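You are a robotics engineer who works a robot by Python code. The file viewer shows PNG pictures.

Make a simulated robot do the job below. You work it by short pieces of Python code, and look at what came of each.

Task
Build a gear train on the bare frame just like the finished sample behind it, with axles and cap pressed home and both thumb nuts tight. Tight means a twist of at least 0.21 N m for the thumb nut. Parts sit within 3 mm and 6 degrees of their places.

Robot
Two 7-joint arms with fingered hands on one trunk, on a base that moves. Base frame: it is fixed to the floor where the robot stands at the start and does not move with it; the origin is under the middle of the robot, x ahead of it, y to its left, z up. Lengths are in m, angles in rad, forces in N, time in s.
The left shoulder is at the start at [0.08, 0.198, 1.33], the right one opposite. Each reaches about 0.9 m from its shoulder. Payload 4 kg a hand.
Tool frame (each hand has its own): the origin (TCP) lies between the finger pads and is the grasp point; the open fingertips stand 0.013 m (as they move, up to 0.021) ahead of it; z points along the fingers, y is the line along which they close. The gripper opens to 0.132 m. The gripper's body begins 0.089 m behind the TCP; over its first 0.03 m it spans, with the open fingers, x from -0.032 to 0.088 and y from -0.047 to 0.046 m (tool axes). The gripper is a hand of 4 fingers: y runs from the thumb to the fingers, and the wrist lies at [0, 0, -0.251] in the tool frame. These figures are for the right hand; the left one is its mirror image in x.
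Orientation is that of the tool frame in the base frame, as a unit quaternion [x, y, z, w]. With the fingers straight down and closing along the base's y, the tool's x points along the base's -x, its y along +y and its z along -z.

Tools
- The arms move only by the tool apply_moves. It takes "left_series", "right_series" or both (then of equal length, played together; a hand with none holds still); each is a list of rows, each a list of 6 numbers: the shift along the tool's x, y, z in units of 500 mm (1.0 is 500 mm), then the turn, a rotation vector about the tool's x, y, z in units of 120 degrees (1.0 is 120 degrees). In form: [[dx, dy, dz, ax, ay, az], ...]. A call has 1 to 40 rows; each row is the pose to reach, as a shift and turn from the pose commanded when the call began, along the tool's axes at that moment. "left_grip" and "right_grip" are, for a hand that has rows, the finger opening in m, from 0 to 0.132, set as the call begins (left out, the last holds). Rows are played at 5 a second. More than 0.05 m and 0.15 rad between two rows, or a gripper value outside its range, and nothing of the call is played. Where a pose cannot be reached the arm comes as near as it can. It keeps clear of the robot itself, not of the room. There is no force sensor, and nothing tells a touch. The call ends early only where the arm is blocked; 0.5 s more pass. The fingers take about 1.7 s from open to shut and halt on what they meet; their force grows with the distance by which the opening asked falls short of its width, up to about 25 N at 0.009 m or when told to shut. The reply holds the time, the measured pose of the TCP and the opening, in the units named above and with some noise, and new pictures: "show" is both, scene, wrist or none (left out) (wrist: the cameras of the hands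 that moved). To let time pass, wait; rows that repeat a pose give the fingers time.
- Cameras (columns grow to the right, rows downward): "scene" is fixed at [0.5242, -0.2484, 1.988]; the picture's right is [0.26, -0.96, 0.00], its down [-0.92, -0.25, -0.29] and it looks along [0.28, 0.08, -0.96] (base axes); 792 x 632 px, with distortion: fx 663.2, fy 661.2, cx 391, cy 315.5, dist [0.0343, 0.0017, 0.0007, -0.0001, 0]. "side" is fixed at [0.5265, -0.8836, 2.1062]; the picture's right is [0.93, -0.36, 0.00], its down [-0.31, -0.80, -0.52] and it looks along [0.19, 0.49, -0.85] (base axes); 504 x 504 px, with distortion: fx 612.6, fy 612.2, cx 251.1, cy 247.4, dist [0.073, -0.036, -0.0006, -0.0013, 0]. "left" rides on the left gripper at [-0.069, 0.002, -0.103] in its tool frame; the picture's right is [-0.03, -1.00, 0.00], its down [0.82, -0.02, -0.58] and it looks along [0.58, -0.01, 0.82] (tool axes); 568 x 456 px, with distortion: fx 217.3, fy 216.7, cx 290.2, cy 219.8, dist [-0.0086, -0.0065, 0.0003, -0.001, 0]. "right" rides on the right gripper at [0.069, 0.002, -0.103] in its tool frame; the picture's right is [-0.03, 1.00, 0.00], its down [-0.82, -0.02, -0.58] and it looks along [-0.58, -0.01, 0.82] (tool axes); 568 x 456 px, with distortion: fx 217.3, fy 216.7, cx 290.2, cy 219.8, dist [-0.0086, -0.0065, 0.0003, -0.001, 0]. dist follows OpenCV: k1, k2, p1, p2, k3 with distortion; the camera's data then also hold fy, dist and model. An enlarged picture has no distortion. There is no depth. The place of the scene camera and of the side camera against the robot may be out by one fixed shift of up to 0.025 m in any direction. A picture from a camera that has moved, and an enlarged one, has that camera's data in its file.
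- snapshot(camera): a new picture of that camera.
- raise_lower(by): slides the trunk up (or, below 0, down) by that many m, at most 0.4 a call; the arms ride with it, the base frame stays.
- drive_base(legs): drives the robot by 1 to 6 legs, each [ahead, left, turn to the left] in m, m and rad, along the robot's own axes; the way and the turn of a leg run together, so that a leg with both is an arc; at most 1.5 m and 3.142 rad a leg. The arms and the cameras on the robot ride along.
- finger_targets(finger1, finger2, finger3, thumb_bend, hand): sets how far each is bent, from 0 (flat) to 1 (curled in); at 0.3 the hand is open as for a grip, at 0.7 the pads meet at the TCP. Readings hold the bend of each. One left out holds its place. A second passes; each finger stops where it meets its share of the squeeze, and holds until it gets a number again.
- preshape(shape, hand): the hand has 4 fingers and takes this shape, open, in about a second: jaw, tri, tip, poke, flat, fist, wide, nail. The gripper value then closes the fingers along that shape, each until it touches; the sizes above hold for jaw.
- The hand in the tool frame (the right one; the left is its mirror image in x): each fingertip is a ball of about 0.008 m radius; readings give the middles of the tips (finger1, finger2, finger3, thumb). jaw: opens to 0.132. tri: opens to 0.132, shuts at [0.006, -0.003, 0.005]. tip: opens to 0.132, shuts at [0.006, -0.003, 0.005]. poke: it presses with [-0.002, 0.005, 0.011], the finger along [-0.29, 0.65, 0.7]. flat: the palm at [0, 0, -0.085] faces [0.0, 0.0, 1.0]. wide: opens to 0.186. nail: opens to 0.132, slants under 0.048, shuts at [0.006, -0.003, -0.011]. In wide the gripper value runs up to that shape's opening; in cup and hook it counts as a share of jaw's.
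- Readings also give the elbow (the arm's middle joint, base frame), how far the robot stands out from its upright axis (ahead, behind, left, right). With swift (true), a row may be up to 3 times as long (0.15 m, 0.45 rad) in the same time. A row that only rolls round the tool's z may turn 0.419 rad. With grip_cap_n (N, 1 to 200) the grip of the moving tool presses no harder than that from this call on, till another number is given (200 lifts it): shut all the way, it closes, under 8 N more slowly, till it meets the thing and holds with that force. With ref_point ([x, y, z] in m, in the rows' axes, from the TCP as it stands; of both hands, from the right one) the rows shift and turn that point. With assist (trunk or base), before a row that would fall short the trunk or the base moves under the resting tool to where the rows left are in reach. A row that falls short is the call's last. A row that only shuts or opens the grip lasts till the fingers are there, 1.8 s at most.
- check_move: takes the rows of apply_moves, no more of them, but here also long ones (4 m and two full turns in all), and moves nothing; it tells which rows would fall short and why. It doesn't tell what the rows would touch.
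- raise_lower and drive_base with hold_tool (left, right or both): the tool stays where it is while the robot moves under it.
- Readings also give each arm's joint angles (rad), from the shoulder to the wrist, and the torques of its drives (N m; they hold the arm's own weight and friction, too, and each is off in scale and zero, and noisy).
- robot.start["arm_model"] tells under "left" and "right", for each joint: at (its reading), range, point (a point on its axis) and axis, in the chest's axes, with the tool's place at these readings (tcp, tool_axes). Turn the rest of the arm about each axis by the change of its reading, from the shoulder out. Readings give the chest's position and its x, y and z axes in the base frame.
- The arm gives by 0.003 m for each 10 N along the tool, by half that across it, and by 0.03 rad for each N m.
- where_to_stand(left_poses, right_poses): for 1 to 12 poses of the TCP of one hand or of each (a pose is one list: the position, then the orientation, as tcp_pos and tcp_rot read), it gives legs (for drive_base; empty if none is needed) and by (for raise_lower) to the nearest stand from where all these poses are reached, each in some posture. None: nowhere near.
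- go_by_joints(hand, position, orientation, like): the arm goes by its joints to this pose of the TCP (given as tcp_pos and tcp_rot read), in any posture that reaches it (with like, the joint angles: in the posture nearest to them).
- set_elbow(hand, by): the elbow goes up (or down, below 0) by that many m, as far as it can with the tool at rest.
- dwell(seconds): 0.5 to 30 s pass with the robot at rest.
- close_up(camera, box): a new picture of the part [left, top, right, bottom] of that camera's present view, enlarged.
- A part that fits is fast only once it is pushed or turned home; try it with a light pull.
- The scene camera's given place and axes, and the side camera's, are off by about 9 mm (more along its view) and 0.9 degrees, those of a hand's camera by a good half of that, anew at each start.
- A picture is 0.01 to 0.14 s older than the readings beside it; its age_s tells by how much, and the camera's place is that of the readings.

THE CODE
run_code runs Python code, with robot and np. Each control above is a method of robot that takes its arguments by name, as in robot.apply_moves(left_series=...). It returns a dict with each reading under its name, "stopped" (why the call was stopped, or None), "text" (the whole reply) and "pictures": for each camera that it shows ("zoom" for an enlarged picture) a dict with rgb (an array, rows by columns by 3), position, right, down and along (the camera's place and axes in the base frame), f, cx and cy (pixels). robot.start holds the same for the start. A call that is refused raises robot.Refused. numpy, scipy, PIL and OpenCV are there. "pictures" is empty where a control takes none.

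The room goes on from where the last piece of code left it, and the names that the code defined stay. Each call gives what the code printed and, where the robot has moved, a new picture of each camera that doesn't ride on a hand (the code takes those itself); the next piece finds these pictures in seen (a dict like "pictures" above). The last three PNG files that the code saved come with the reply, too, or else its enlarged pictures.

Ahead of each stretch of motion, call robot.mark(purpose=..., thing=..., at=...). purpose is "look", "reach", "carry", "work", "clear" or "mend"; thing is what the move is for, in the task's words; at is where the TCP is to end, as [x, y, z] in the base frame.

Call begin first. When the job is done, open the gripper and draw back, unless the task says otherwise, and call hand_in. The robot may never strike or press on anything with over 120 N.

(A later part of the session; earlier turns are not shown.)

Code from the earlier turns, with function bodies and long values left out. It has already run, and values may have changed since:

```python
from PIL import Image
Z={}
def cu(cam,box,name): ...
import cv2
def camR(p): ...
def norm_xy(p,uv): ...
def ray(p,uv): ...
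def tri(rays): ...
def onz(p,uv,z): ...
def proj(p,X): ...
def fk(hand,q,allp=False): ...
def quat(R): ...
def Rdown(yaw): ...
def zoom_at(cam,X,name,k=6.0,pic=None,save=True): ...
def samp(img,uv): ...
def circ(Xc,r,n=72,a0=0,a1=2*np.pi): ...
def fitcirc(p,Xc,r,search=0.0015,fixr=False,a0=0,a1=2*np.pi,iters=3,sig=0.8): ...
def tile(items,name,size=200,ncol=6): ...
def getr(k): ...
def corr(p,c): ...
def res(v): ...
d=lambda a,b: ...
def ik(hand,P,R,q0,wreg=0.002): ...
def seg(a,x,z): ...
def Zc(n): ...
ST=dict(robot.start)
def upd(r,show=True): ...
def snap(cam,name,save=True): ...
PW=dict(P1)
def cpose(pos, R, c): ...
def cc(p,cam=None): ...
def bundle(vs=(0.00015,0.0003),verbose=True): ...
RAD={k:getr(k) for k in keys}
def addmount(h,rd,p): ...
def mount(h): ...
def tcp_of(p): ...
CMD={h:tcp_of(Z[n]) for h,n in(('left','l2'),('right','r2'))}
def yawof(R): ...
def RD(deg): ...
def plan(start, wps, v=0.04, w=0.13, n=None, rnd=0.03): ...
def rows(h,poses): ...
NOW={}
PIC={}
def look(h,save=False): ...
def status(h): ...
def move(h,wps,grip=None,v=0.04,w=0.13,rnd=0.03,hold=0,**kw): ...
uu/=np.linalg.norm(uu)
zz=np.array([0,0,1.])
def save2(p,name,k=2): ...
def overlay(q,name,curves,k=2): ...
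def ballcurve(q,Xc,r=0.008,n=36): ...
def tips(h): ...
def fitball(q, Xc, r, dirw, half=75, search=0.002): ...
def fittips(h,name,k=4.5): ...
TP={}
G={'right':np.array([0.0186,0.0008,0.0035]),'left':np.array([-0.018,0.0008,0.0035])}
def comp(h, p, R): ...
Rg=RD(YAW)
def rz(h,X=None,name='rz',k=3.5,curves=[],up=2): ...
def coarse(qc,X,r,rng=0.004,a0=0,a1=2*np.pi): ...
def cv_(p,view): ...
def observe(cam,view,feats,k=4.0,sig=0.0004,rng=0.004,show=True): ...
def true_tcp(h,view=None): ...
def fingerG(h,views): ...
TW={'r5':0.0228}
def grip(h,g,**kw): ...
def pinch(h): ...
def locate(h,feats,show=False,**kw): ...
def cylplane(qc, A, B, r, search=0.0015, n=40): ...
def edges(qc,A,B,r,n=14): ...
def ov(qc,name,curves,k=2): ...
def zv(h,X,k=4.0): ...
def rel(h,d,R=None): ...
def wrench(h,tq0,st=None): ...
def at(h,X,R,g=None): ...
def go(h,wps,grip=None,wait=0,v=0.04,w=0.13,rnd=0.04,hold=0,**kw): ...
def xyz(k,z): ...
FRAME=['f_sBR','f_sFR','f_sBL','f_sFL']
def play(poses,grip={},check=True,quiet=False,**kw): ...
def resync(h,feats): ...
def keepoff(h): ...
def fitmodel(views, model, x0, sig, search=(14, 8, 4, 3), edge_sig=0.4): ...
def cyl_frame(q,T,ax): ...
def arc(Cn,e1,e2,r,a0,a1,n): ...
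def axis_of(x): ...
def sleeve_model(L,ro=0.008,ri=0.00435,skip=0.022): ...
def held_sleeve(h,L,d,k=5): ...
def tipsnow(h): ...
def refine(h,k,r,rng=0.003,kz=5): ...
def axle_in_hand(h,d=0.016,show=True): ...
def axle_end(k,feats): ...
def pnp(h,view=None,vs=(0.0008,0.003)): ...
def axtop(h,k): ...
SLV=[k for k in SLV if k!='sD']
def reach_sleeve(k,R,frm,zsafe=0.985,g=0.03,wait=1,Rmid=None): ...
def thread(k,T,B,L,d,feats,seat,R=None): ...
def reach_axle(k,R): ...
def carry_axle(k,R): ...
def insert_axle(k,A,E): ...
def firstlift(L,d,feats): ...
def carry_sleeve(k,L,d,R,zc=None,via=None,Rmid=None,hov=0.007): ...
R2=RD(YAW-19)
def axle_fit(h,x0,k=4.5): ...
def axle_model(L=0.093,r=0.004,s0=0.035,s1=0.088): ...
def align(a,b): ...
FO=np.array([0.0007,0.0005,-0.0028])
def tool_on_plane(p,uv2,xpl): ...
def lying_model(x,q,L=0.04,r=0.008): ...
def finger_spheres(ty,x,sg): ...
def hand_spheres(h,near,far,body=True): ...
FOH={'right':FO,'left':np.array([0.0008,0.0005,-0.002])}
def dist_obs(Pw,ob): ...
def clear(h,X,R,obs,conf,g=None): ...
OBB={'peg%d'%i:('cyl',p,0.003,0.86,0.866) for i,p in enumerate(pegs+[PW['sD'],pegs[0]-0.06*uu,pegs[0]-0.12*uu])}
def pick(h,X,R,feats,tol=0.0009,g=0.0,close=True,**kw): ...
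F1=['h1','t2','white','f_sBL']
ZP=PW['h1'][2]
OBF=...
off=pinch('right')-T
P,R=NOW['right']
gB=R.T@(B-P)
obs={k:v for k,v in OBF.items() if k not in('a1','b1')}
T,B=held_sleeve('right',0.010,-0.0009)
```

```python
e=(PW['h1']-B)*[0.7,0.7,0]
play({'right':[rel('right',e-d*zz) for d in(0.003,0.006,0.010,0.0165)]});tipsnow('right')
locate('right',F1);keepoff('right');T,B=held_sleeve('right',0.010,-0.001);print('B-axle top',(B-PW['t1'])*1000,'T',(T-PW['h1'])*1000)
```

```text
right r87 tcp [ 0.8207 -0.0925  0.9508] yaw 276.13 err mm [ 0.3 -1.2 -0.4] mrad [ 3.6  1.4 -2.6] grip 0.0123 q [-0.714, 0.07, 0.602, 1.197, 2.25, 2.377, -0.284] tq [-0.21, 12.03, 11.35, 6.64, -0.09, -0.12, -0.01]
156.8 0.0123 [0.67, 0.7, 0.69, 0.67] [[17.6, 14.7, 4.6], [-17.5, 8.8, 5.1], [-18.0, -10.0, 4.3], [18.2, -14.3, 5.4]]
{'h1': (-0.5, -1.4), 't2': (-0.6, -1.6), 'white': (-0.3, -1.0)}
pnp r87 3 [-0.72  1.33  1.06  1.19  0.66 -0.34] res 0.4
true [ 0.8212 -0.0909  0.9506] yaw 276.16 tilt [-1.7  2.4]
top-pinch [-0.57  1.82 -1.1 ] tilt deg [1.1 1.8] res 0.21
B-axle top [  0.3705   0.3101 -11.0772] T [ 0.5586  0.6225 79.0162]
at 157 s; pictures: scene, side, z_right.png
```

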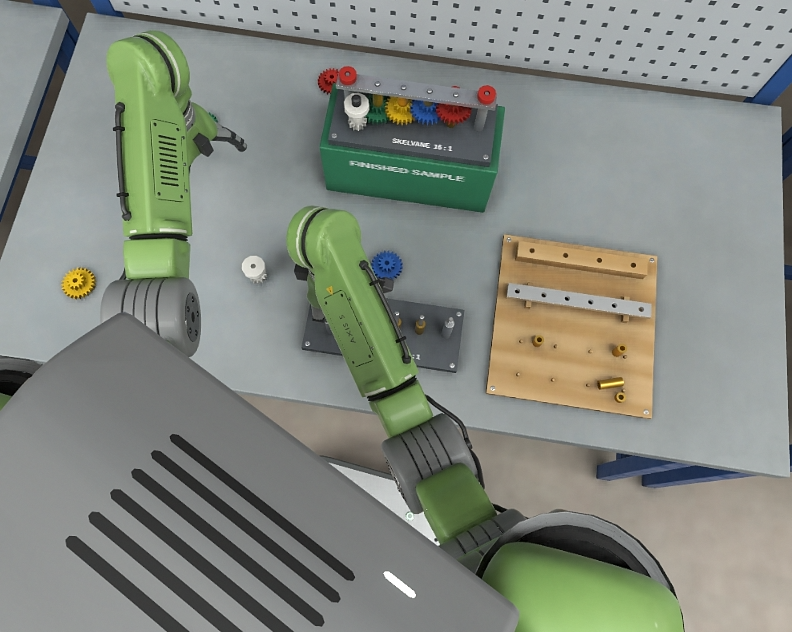

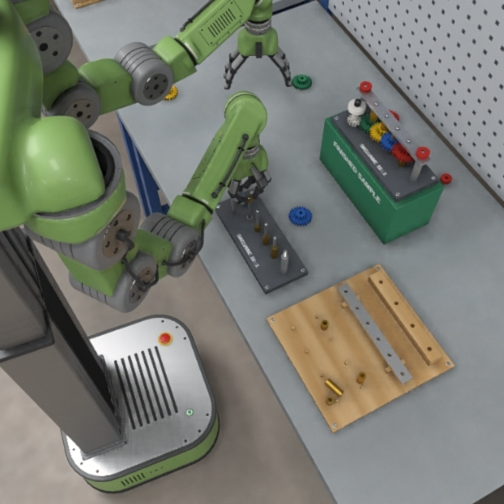

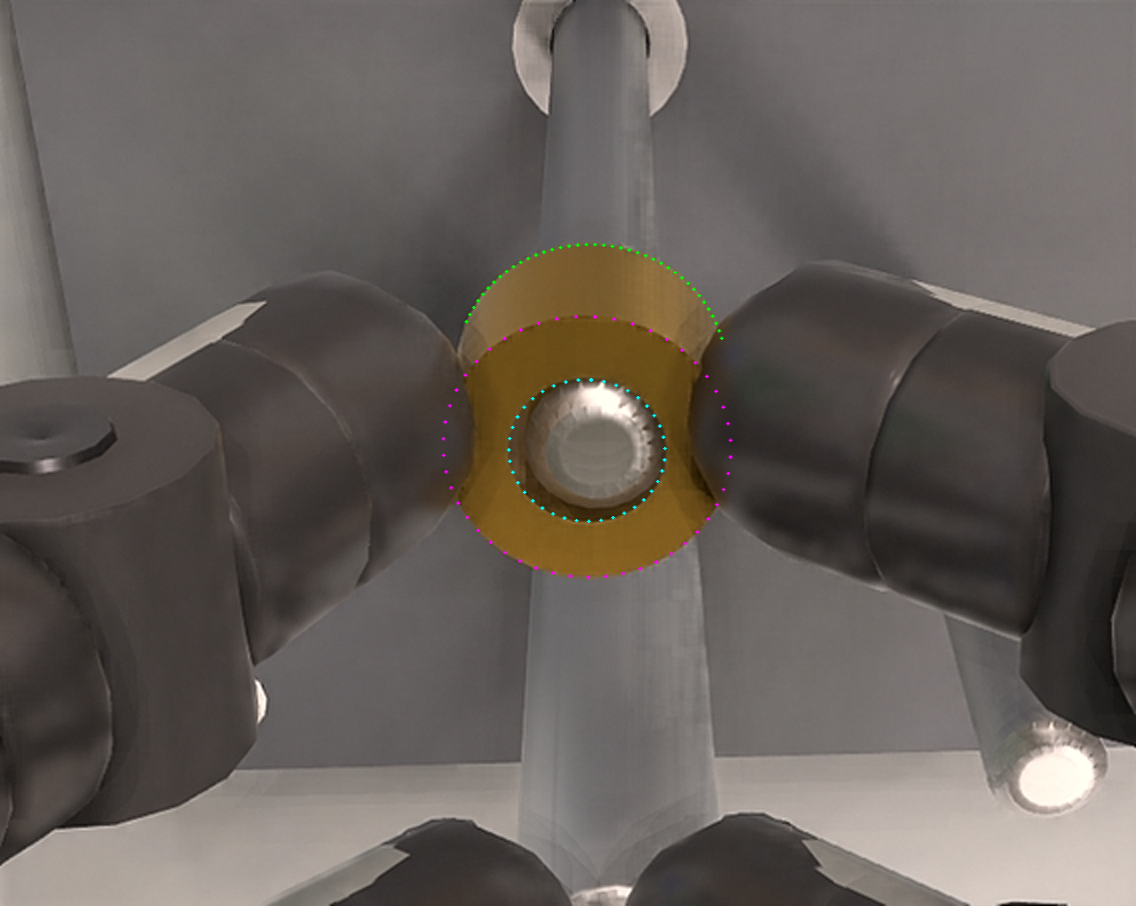

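```python
robot.mark(purpose='clear',thing='spacer sleeve',at=[0.85,-0.37,1.0])
go('right',[rel('right',0.03*zz)],grip=0.024,wait=1,grip_cap_n=8)
go('right',[(np.array([0.85,-0.25,0.995]),RD(290)),(np.array([0.85,-0.37,1.0]),RD(304))],grip=0.09)
ov(zv('side',PW['h1']+0.03*zz,5),'z_side',[circ(PW['h%d'%i]+0.01*i*zz,0.008,16) for i in range(1,5)])
GC={'left':np.array([0,0,0.005])+FOH['left'],'right':np.array([0,0,0.005])+FO}
for i,h in((1,'left'),(2,'left'),(3,'right'),(4,'left')):
    obs={k:v for k,v in OBF.items() if k not in('a%d'%i,'b%d'%i)}
    if i>1:obs['pin_prev']=('cyl',PW['h%d'%(i-1)],0.0158,ZP,ZP+0.01*(i-1)+0.02)
    print(i,[(y,float(clear(h,PW['h%d'%i]+(0.01*i+0.019)*zz,RD(y),obs,[(15,15),(20,20)],GC[h])[0])) for y in range(170,330,5)])
```

```text
right r88 tcp [ 0.8211 -0.0912  0.982 ] yaw 276.12 err mm [0.7 0.2 0.8] mrad [ 3.5 -0.9 -2.7] grip 0.0232 q [-0.714, 0.047, 0.7, 1.189, 2.159, 2.501, -0.377] tq [-0.36, 11.89, 11.2, 6.24, -0.15, 0.0, -0.06]
right r89 tcp [ 0.8482 -0.3729  1.0013] yaw 303.90 err mm [-1.8 -2.9  1.3] mrad [ 0.3 -0.6 -1.7] grip 0.0879 q [-0.038, -0.44, 1.178, 1.213, 2.124, 2.545, -1.573] tq [-0.84, 7.05, 11.47, 6.29, -0.15, -0.03, 0.02]
1 [(170, -13.3), (175, -9.8), (180, -5.8), (185, -4.5), (190, -7.0), (195, -9.7), (200, -11.5), (205, -12.5), (210, -14.5), (215, -12.9), (220, -11.7), (225, -9.2), (230, -6.6), (235, -3.6), (240, -3.6), (245, -4.9), (250, -7.7), (255, -11.0), (260, -11.6), (265, -11.9), (270, -8.8), (275, -6.5), (280, -3.8), (285, -0.8), (290, 2.4), (295, 5.5), (300, 6.5), (305, 3.7), (310, 0.7), (315, -2.1), (320, -4.8), (325, -7.6)]
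2 [(170, -6.6), (175, -3.8), (180, -2.1), (185, 0.5), (190, -0.8), (195, -3.0), (200, -5.1), (205, -8.1), (210, -11.4), (215, -11.3), (220, -11.7), (225, -8.5), (230, -6.2), (235, -3.5), (240, -0.5), (245, 0.9), (250, 1.3), (255, 1.8), (260, 2.5), (265, 3.5), (270, 4.7), (275, 6.1), (280, 5.4), (285, 4.1), (290, 3.0), (295, 2.2), (300, 1.6), (305, 1.1), (310, 0.8), (315, -1.8), (320, -4.8), (325, -7.2)]
3 [(170, -6.5), (175, -3.9), (180, -0.8), (185, 2.3), (190, 1.0), (195, -2.2), (200, -5.1), (205, -7.8), (210, -11.3), (215, -11.3), (220, -11.7), (225, -8.5), (230, -6.2), (235, -3.5), (240, -0.5), (245, 0.9), (250, 1.3), (255, 1.8), (260, 2.5), (265, 3.5), (270, 4.7), (275, 6.1), (280, 5.5), (285, 4.2), (290, 3.0), (295, 2.2), (300, 1.6), (305, 1.1), (310, 0.8), (315, -1.8), (320, -4.7), (325, -7.1)]
4 [(170, -6.5), (175, -3.9), (180, -0.8), (185, 2.3), (190, 1.0), (195, -2.2), (200, -5.1), (205, -7.4), (210, -8.9), (215, -10.3), (220, -10.0), (225, -8.5), (230, -6.2), (235, -3.5), (240, -0.5), (245, 0.9), (250, 1.3), (255, 1.8), (260, 2.5), (265, 3.5), (270, 4.7), (275, 6.1), (280, 5.5), (285, 4.2), (290, 3.0), (295, 2.2), (300, 1.6), (305, 1.1), (310, 0.8), (315, -1.8), (320, -4.7), (325, -7.1)]
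at 161 s; pictures: scene, side, z_side.png
```

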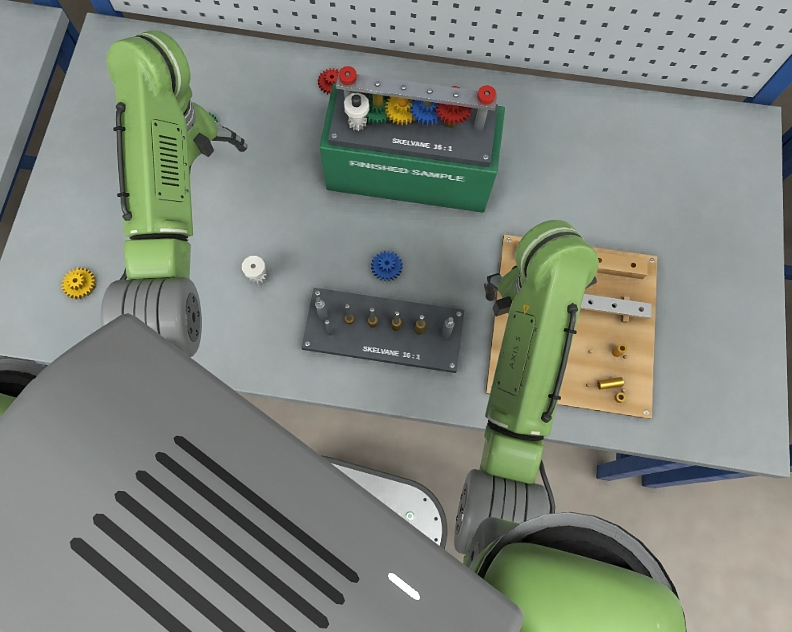

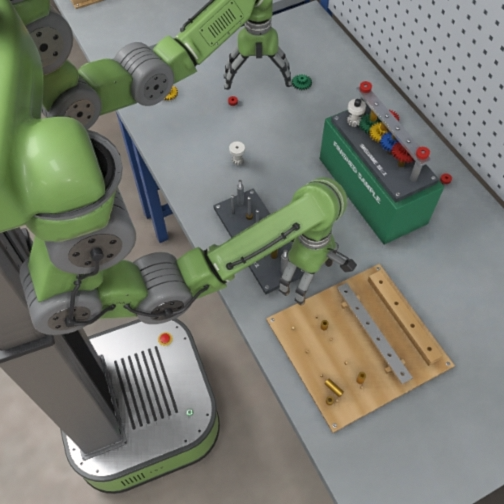

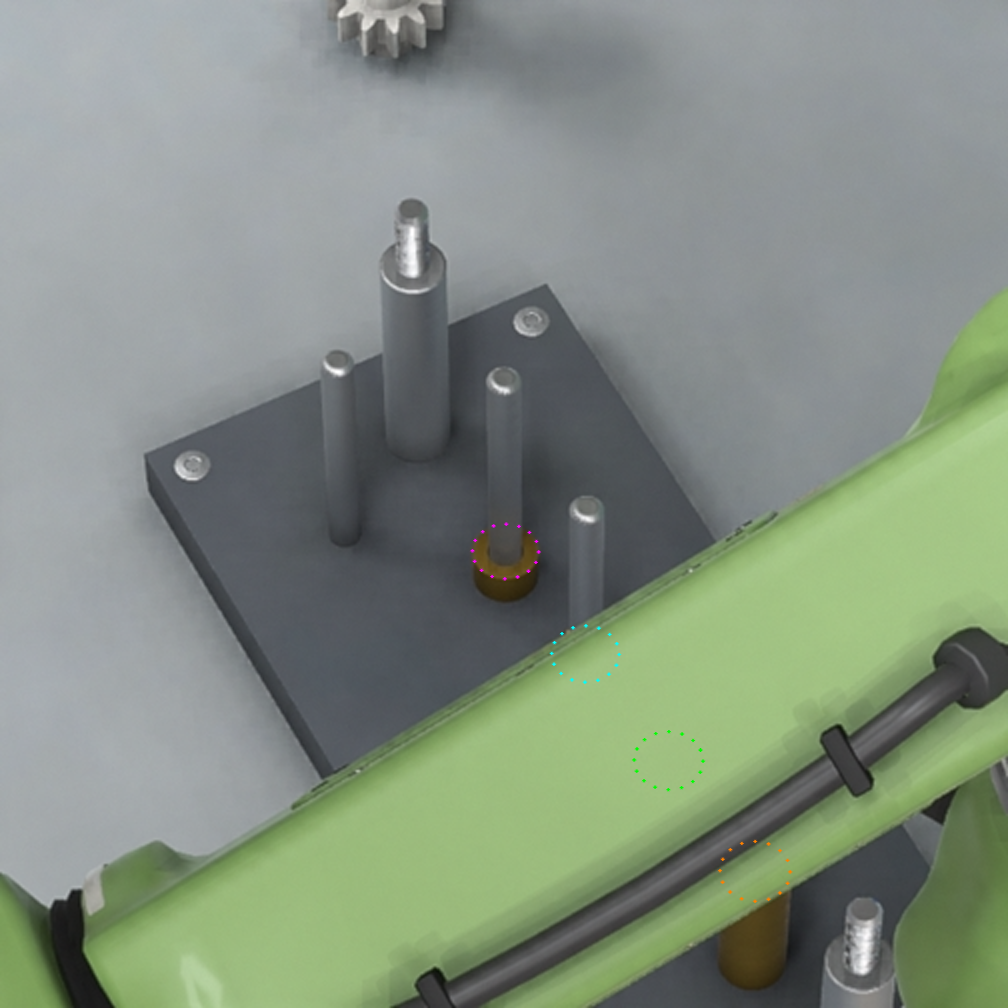

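```python
def rectify(q,Cn,half=0.035,px=0.0001):
    g=np.arange(-half,half,px);gx,gy=np.meshgrid(g,-g);P=np.stack([Cn[0]+gx,Cn[1]+gy,0*gx+Cn[2]],-1)
    return samp(q['rgb'].astype(float),proj(q,P.reshape(-1,3)).reshape(len(g),len(g),2)).astype(np.uint8)
def teeth(Cn,ax,N,ph,prof,n=3):
    e1=np.array([1,0,0.])-ax*ax[0];e1/=np.linalg.norm(e1);e2=np.cross(ax,e1);out=[]
    for i in range(N):
        a=ph+2*np.pi*i/N;d=np.cos(a)*e1+np.sin(a)*e2;t=np.cross(ax,d)
        for sg in(1,-1):out.append(np.array([Cn+r*d+sg*w*t for r,w in prof]))
    return out
WP=[(0.0252,0.00205),(0.0268,0.0015),(0.0284,0.00085)];PP=[(0.0118,0.0019),(0.0134,0.0015),(0.015,0.00085)]
def phase(q,Cn,N,r0,r1,col=None):
    a=np.linspace(0,2*np.pi,720,endpoint=False);rr=np.linspace(r0,r1,5);P=Cn+np.stack([np.outer(rr,np.cos(a)),np.outer(rr,np.sin(a)),np.zeros((5,720))],-1)
    I=samp(q['rgb'].astype(float),proj(q,P.reshape(-1,3)).reshape(5,720,2));ref=np.median(samp(q['rgb'].astype(float),proj(q,circ(Cn,r0-0.004,60))),0)
    s=-np.minimum(np.linalg.norm(I-ref,axis=2),40).mean(0);c=(s*np.exp(1j*N*a)).mean();return np.angle(c)/N,abs(c)
ims=[]
q=cc(Z['s_blue']);Cn=PW['blue']
for dz,N,r0,r1,prof in((-0.011,24,0.026,0.028,WP),(0,12,0.0125,0.0145,PP)):
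    ph,amp=phase(q,Cn+dz*zz,N,r0,r1);print(N,np.degrees(ph),amp);im=rectify(q,Cn+dz*zz).copy()
    for c in teeth(Cn+dz*zz,zz,N,ph,prof):
        for t in c:cv2.circle(im,(int((t[0]-Cn[0]+0.035)/0.0001),int((0.035-(t[1]-Cn[1]))/0.0001)),1,(255,0,255),-1)
    ims.append(im)
Image.fromarray(np.hstack(ims)).save('t.png')
PW['red']=onz(cc(Z['s_sampleL']),(121,155),PW['blue'][2]);q=cc(Z['s_red']);PW['red']=fitcirc(q,coarse(q,PW['red'],0.00435),0.00435,search=0.0007)[0];RAD['red']=0.00435;print(PW['red'])
PH={}
for k in('green','yellow','blue','red'):
    q=cc(Z['s_'+k]);a,b=phase(q,PW[k]-0.011*zz,24,0.026,0.028),phase(q,PW[k],12,0.0125,0.0145);PH[k]=b[0];print(k,np.degrees([a[0],b[0]]),a[1],b[1])
q=zv('scene',PW['pin'],6);q2=zv('side',PW['pin'],6)
for k,r in(('pin',0.0022),('postL',0.0031)):
    rays=[ray(t,proj(t,fitcirc(t,coarse(t,PW[k],r,0.002),r,search=0.0005)[0])[0]) for t in(q,q2)];print(k,PW[k],tri(rays))
print(PW['h1']-0.0465*uu,PW['h4']+0.0465*uu,PW['postR'],np.linalg.norm((PW['pin']-PW['h1'])[:2]))
```

```text
24 -6.654446744979504 7.177734752910559
12 -14.16375024481707 9.876568606204609
[1.2924 0.0641 0.8712]
green [ 6.2678 -1.3904] 7.972804076740095 9.854194715077524
yellow [ -5.0846 -12.6638] 5.343198006669861 9.702247922829892
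blue [ -6.6544 -14.1638] 7.177734752910559 9.876568606204609
red [ -4.8147 -12.354 ] 4.533910761872518 8.1511836540409
pin [ 0.7893 -0.083   0.9392] (array([ 0.7896, -0.0826,  0.9396]), [np.float64(0.00020445979032475534), np.float64(0.00020445979032482624)])
postL [ 0.8162 -0.0621  0.9584] (array([ 0.8166, -0.0619,  0.9594]), [np.float64(0.00012173080420110538), np.float64(0.00012173080420110008)])
[ 0.8165 -0.062   0.8683] [ 0.8404 -0.2768  0.8683] [ 0.8402 -0.2771  0.9584] 0.0409464839879535
at 161 s; pictures: t.png
```

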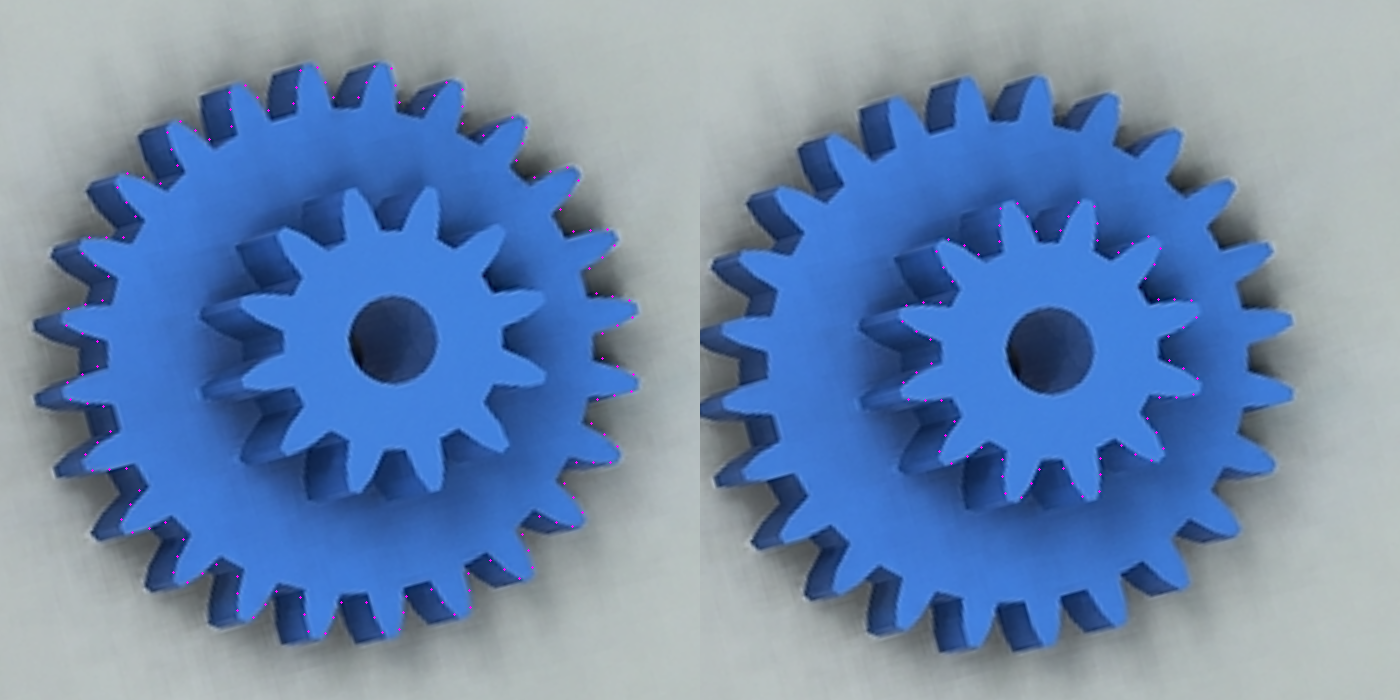

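```python
PW['pin']=np.array([0.7895,-0.0827,0.9393]);PW['postL']=np.array([0.8164,-0.062,0.9586]);PW['postR']=np.array([0.8403,-0.2769,0.9586])
GC={'left':np.array([0.0005,0.0005,0.002]),'right':np.array([0.0006,0.0005,0.002])};G['left']=GC['left'].copy()
robot.mark(purpose='reach',thing='green gear',at=list(PW['green']))
r=upd(robot.drive_base(legs=[[0.112,0.05,0.0]]));print(r['robot x, y, heading'],r['chest position'])
resync('left',['nut1','white','green','red','f_sBL','blue']);resync('right',FRAME+['t1','t2','t3','t4','blue','white'])
Rgreen=RD(np.degrees(PH['green'])+300)
go('left',[at('left',PW['green']+0.06*zz,Rgreen),at('left',PW['green']+0.022*zz,Rgreen)],grip=0.027)
locate('left',['green','red','nut1','white','f_sBL','blue'],show=True);keepoff('left');print(pinch('left')-PW['green']);save2(PIC['left'],'L',1.5)
TP['lg']=fittips('left','tipsL')
for q,_,_ in TP['lg']:q['fitcam']=cc(q)
TW['lg']=ST['left_grip_width']/2+0.008;print(fingerG('left',['lg']))
```

```text
[0.513, -0.139, 0.001] [0.5195, -0.1367, 1.4247]
{'nut1': (-2.0, -0.4), 'white': (-2.7, -1.4), 'green': (-1.4, -0.5), 'red': (-0.2, -1.8)}
pnp l90 4 [ 1.7  -0.89  0.5   1.75 -1.11 -0.99] res 0.5
true [1.064  0.2142 1.0287] yaw 252.02 tilt [-0.3 -2.6]
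{'f_sBR': (-1.0, 0.3), 'f_sBL': (-0.9, 1.3), 't1': (1.8, -0.1), 'blue': (-0.8, 0.6)}
drop t1
pnp r91 3 [-0.46 -0.09  0.1   1.95 -0.23 -1.45] res 0.4
true [ 0.9622 -0.3183  1.001 ] yaw 304.04 tilt [ 2.2 -2. ]
left l92 tcp [1.128  0.2754 0.8972] yaw 298.51 err mm [-1.6 -0.7  2. ] mrad [-3.6  1.4 -1.7] grip 0.0256 q [0.384, 0.834, 0.082, 0.483, 2.639, 1.674, -0.396] tq [-0.66, 16.19, 11.04, 4.92, 0.0, -0.1, 0.01]
{'green': (-0.7, -1.1), 'red': (0.6, -2.5)}
pnp l92 2 [ 0.95 -0.31  0.16  1.61  0.85  1.13] res 0.1
true [1.1287 0.2762 0.8968] yaw 298.49 tilt [-1.  -1.6]
[-0.0009  0.0001  0.0236]
0 tool [-17.85  22.75   5.06] r 8.05 read [-0.0175, 0.021, 0.0052]
1 tool [17.89 20.57  6.34] r 7.58 read [0.0181, 0.0204, 0.0062]
2 tool [ 19.26 -20.8    4.14] r 8.35 read [0.0175, -0.0213, 0.0054]
3 tool [-17.2  -21.48   5.91] r 8.32 read [-0.0183, -0.0219, 0.0063]
(array([-0.001 ,  0.0003, -0.0022]), np.float64(1.7070116237600519))
at 166 s; pictures: scene, side, fit_l92.png, L.png, tipsL.png
```

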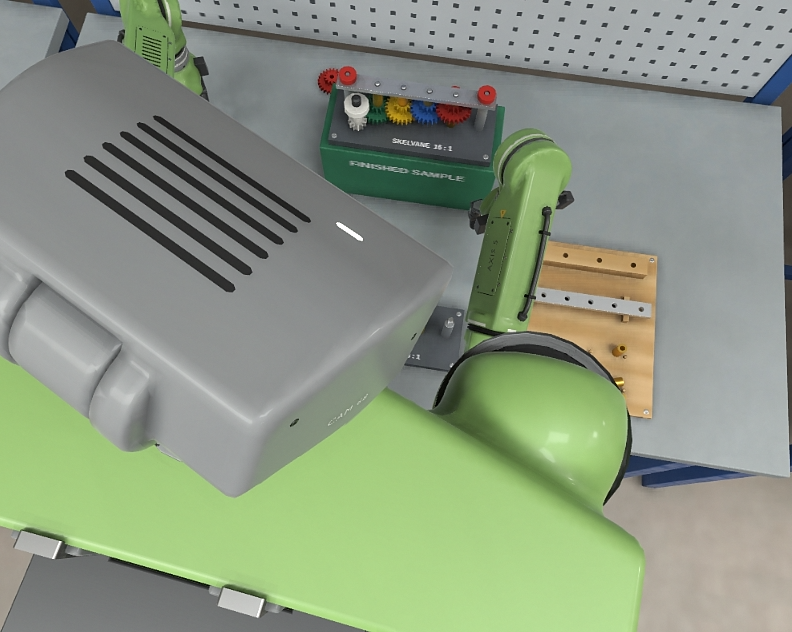

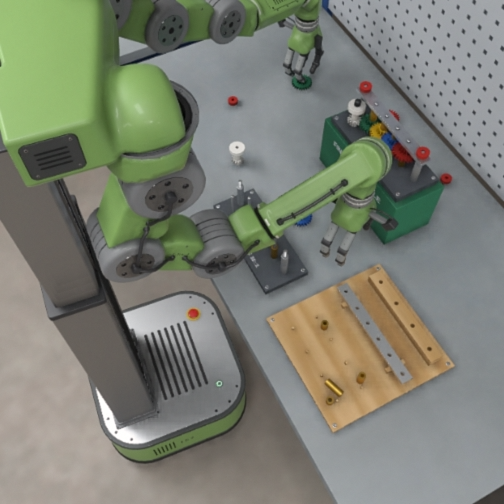

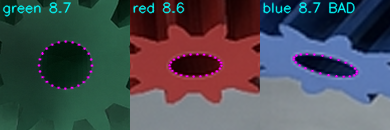

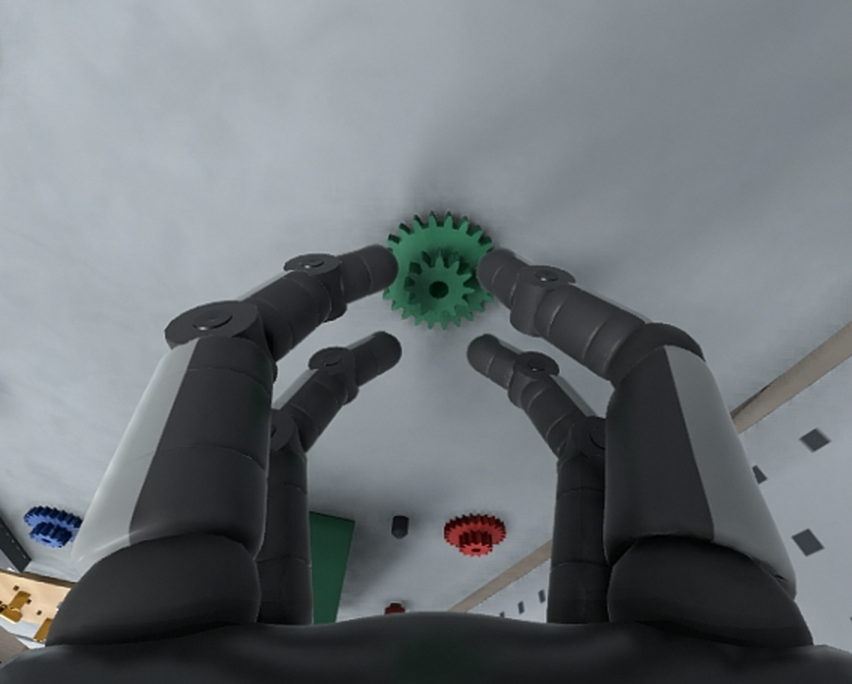

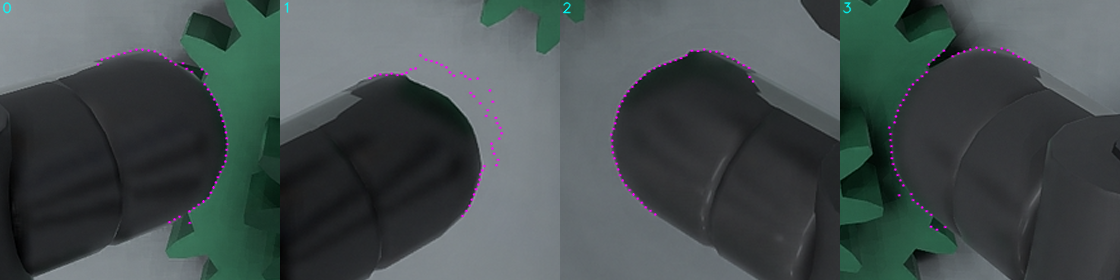

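```python
h='left'
save2(PIC[h],'L',2)
print(NOW[h],pinch(h),PW['green'],yawof(Rgreen))
Cn=PW['green']
q=zv(h,Cn,3);ov(q,'zl',[circ(Cn,0.00435,24)]+[np.vstack(teeth(Cn,zz,12,PH['green'],PP)),np.vstack(teeth(Cn-0.011*zz,zz,24,PH['green']+np.radians(7.5),WP))])
```

```text
(array([1.1287, 0.2762, 0.8968]), array([[ 0.477 , -0.8789, -0.001 ],
       [-0.8789, -0.477 , -0.0016],
       [ 0.0009,  0.0016, -1.    ]])) [1.1285 0.2755 0.8948] [1.1294 0.2755 0.8712] 298.6096385540413
at 166 s; pictures: L.png, zl.png
```

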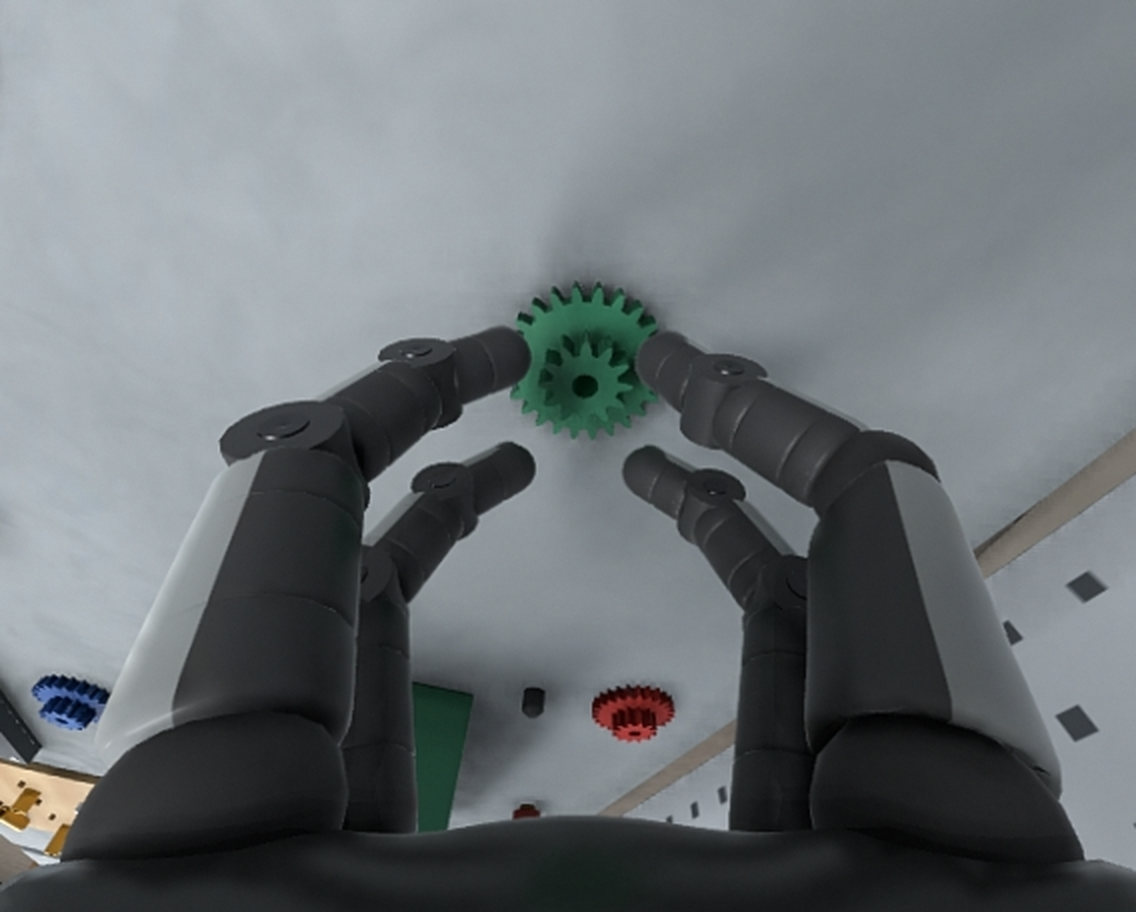

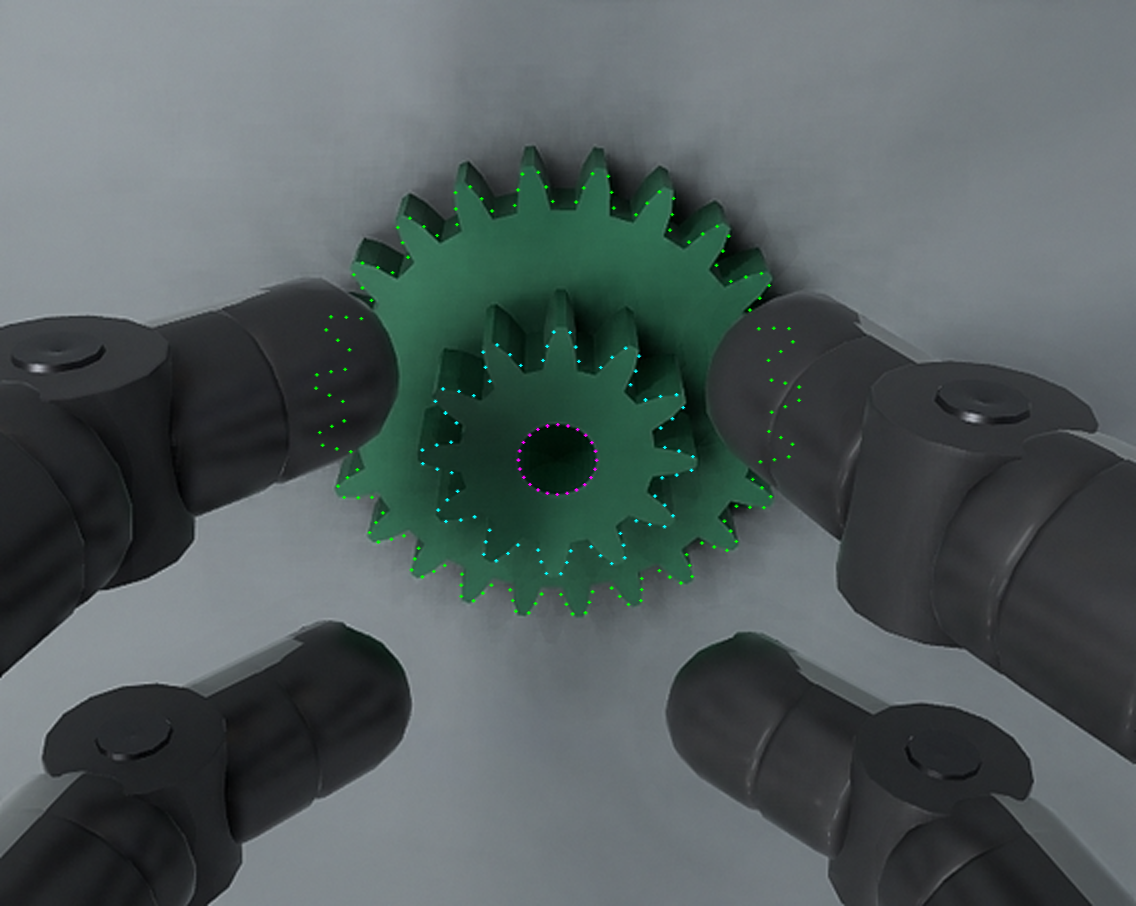

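```python
h='left'
robot.mark(purpose='reach',thing='green gear',at=list(at(h,PW['green'],Rgreen)[0]))
pick(h,PW['green']+0.0003*zz,Rgreen,['green','red'],close=False)
Cn=PW['green']
q=zv(h,Cn,3);ov(q,'zl',[circ(Cn,0.00435,24)]+[np.vstack(teeth(Cn,zz,12,PH['green'],PP)),np.vstack(teeth(Cn-0.011*zz,zz,24,PH['green']+np.radians(7.5),WP))])
```

```text
left l93 tcp [1.1277 0.2745 0.8738] yaw 298.43 err mm [-2.8 -1.5  1.8] mrad [-3.2  2.8 -3.2] grip 0.0259 q [0.384, 1.021, -0.126, 0.346, 2.719, 1.471, -0.316] tq [-0.76, 16.17, 11.04, 4.63, 0.06, -0.07, 0.07]
{'green': (-1.3, -1.0), 'red': (-1.1, -1.5)}
pnp l93 2 [ 1.43 -0.18  0.    0.4   1.57  0.54] res 0.1
true [1.129  0.2755 0.8737] yaw 298.45 tilt [-1.6 -2. ]
miss in tool mm [-0.26 -0.85  0.12]
at 167 s; pictures: scene, side, zl.png
```

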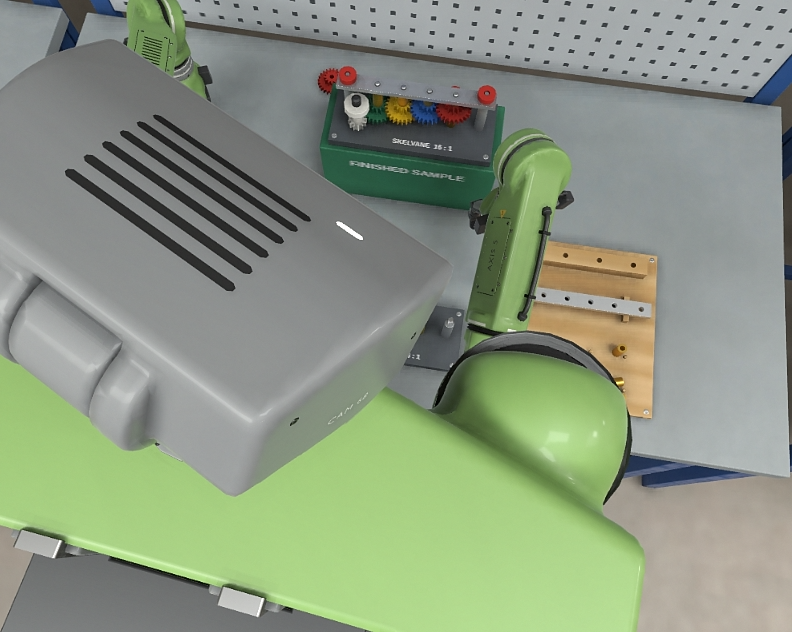

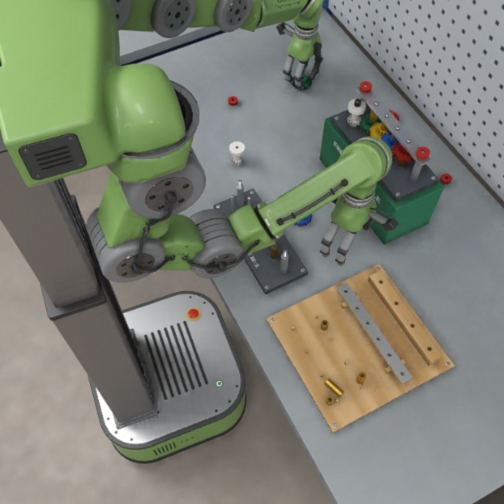

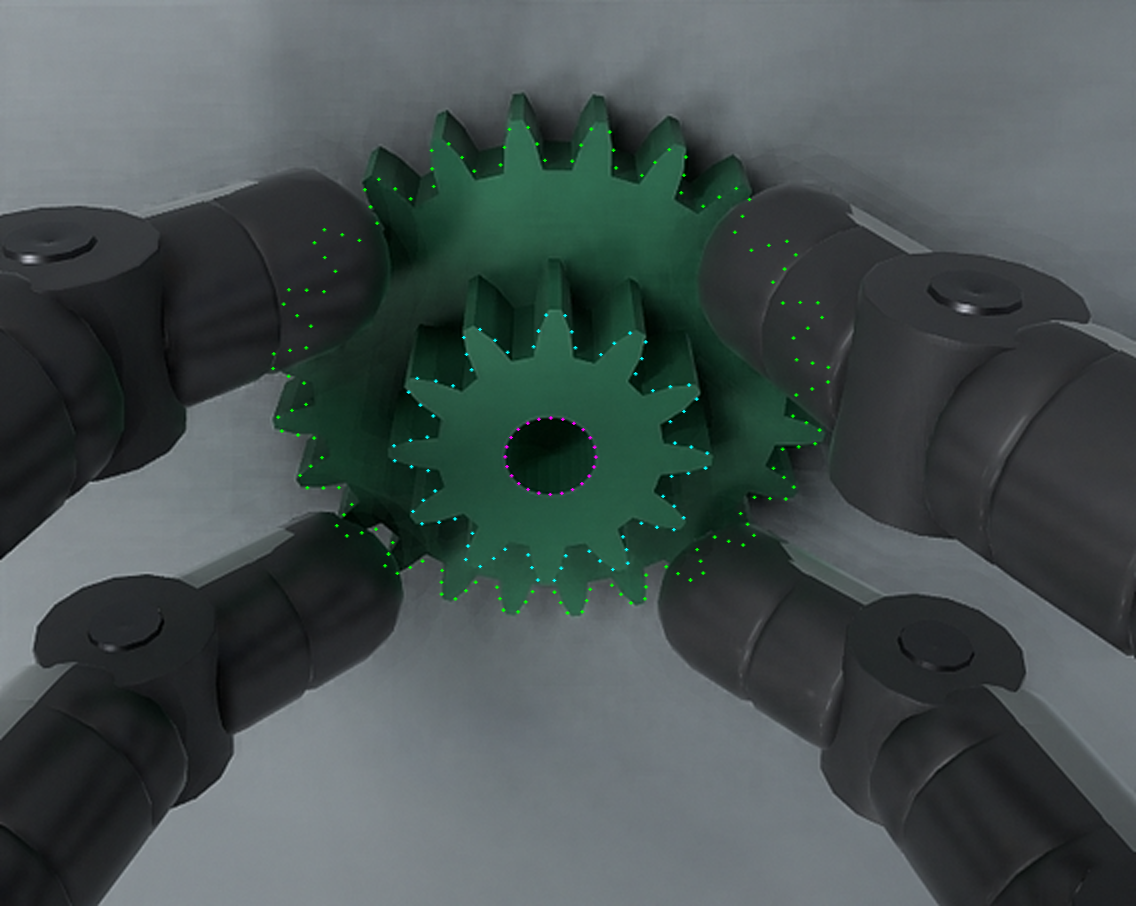

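```python
h='left'
grip(h,0.0,grip_cap_n=8);tipsnow(h)
robot.mark(purpose='carry',thing='green gear',at=list(at(h,xyz('h1',0.96),Rgreen)[0]))
play({h:[CMD[h]]*2+[rel(h,0.002*zz),rel(h,0.006*zz)]});tipsnow(h)
locate(h,['red']);keepoff(h)
Cn=pinch(h)
q=zv(h,Cn,3);ov(q,'zl',[circ(Cn,0.00435,24)]+[np.vstack(teeth(Cn,zz,12,PH['green'],PP)),np.vstack(teeth(Cn-0.011*zz,zz,24,PH['green']+np.radians(7.5),WP))])
```

```text
left l94 tcp [1.1277 0.2745 0.8739] yaw 298.43 err mm [-2.8 -1.5  1.9] mrad [-2.8  2.1 -3.2] grip 0.0065 q [0.384, 1.019, -0.124, 0.347, 2.719, 1.473, -0.316] tq [-0.68, 16.09, 10.98, 4.45, 0.0, -0.01, 0.0]
168.7 0.0065 [0.71, 0.7, 0.7, 0.68] [[-18.2, 7.2, 4.1], [18.6, 7.4, 4.2], [17.6, -8.7, 3.6], [-19.3, -7.9, 3.4]]
left l95 tcp [1.1279 0.2741 0.8795] yaw 298.45 err mm [-2.6 -2.   1.6] mrad [-3.8 -0.  -2.8] grip 0.0066 q [0.384, 0.946, -0.045, 0.394, 2.693, 1.539, -0.342] tq [-0.86, 16.5, 11.16, 4.78, -0.06, -0.01, 0.01]
170.1 0.0066 [0.71, 0.7, 0.7, 0.69] [[-18.1, 6.8, 3.0], [18.6, 7.4, 4.2], [17.6, -8.7, 3.6], [-19.3, -7.9, 3.4]]
{'red': (-0.1, -3.5)}
pnp l95 1 [ 0.76 -0.31  0.13  1.66  2.93 -2.32] res 0.1
true [1.1287 0.2749 0.8791] yaw 298.65 tilt [ 0.1 -1.8]
at 170 s; pictures: scene, side, zl.png
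```

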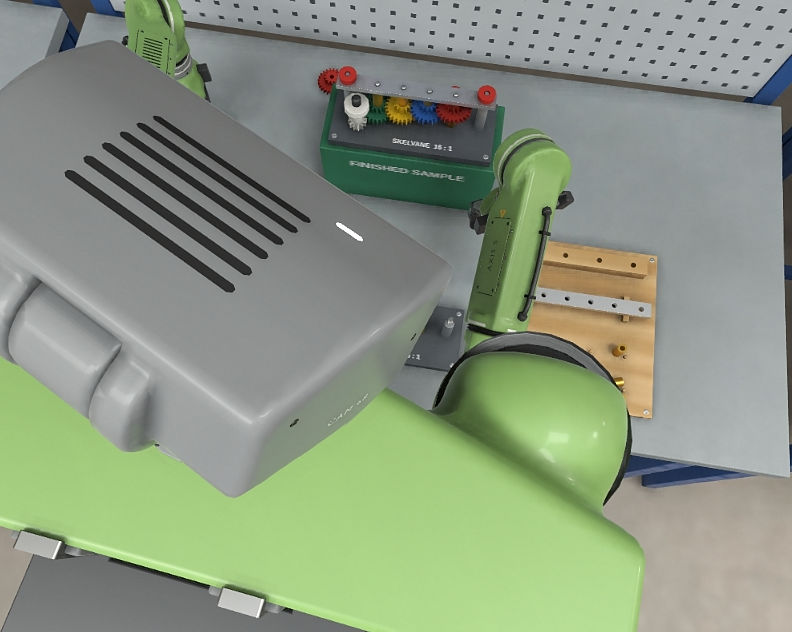

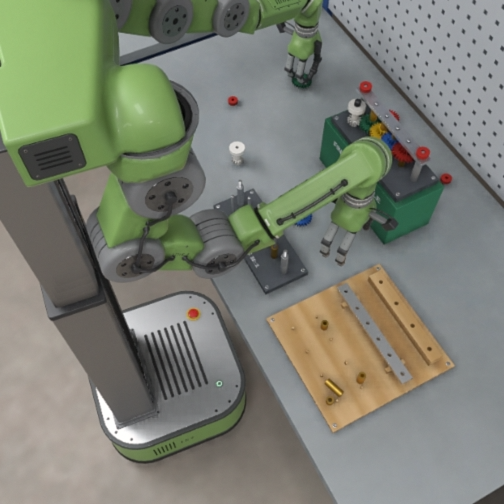

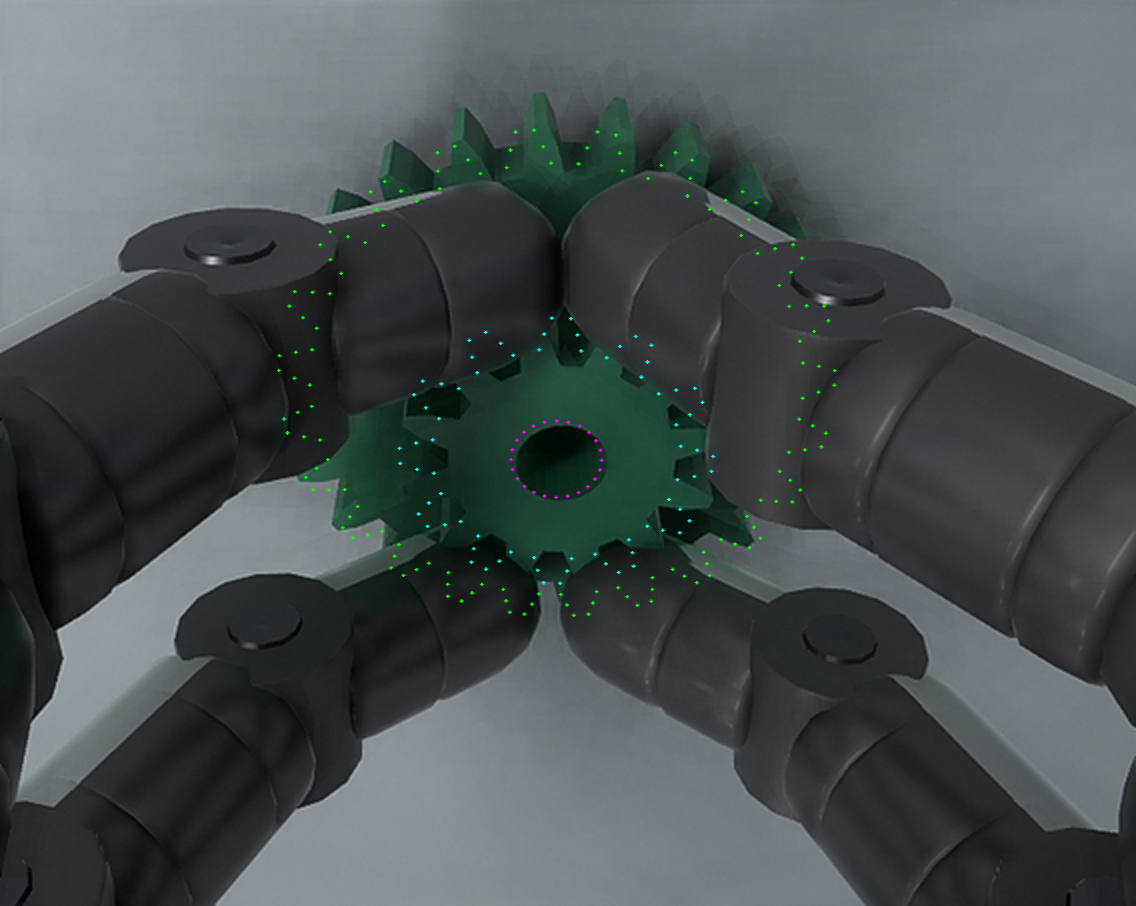

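```python
q=zv('left',pinch('left'),4);save2(q,'a',2)
q2=zv('side',PW['green'],6);save2(q2,'b',2)
look('right');save2(PIC['right'],'c',2)
```

```text
at 170 s; pictures: a.png, b.png, c.png
```

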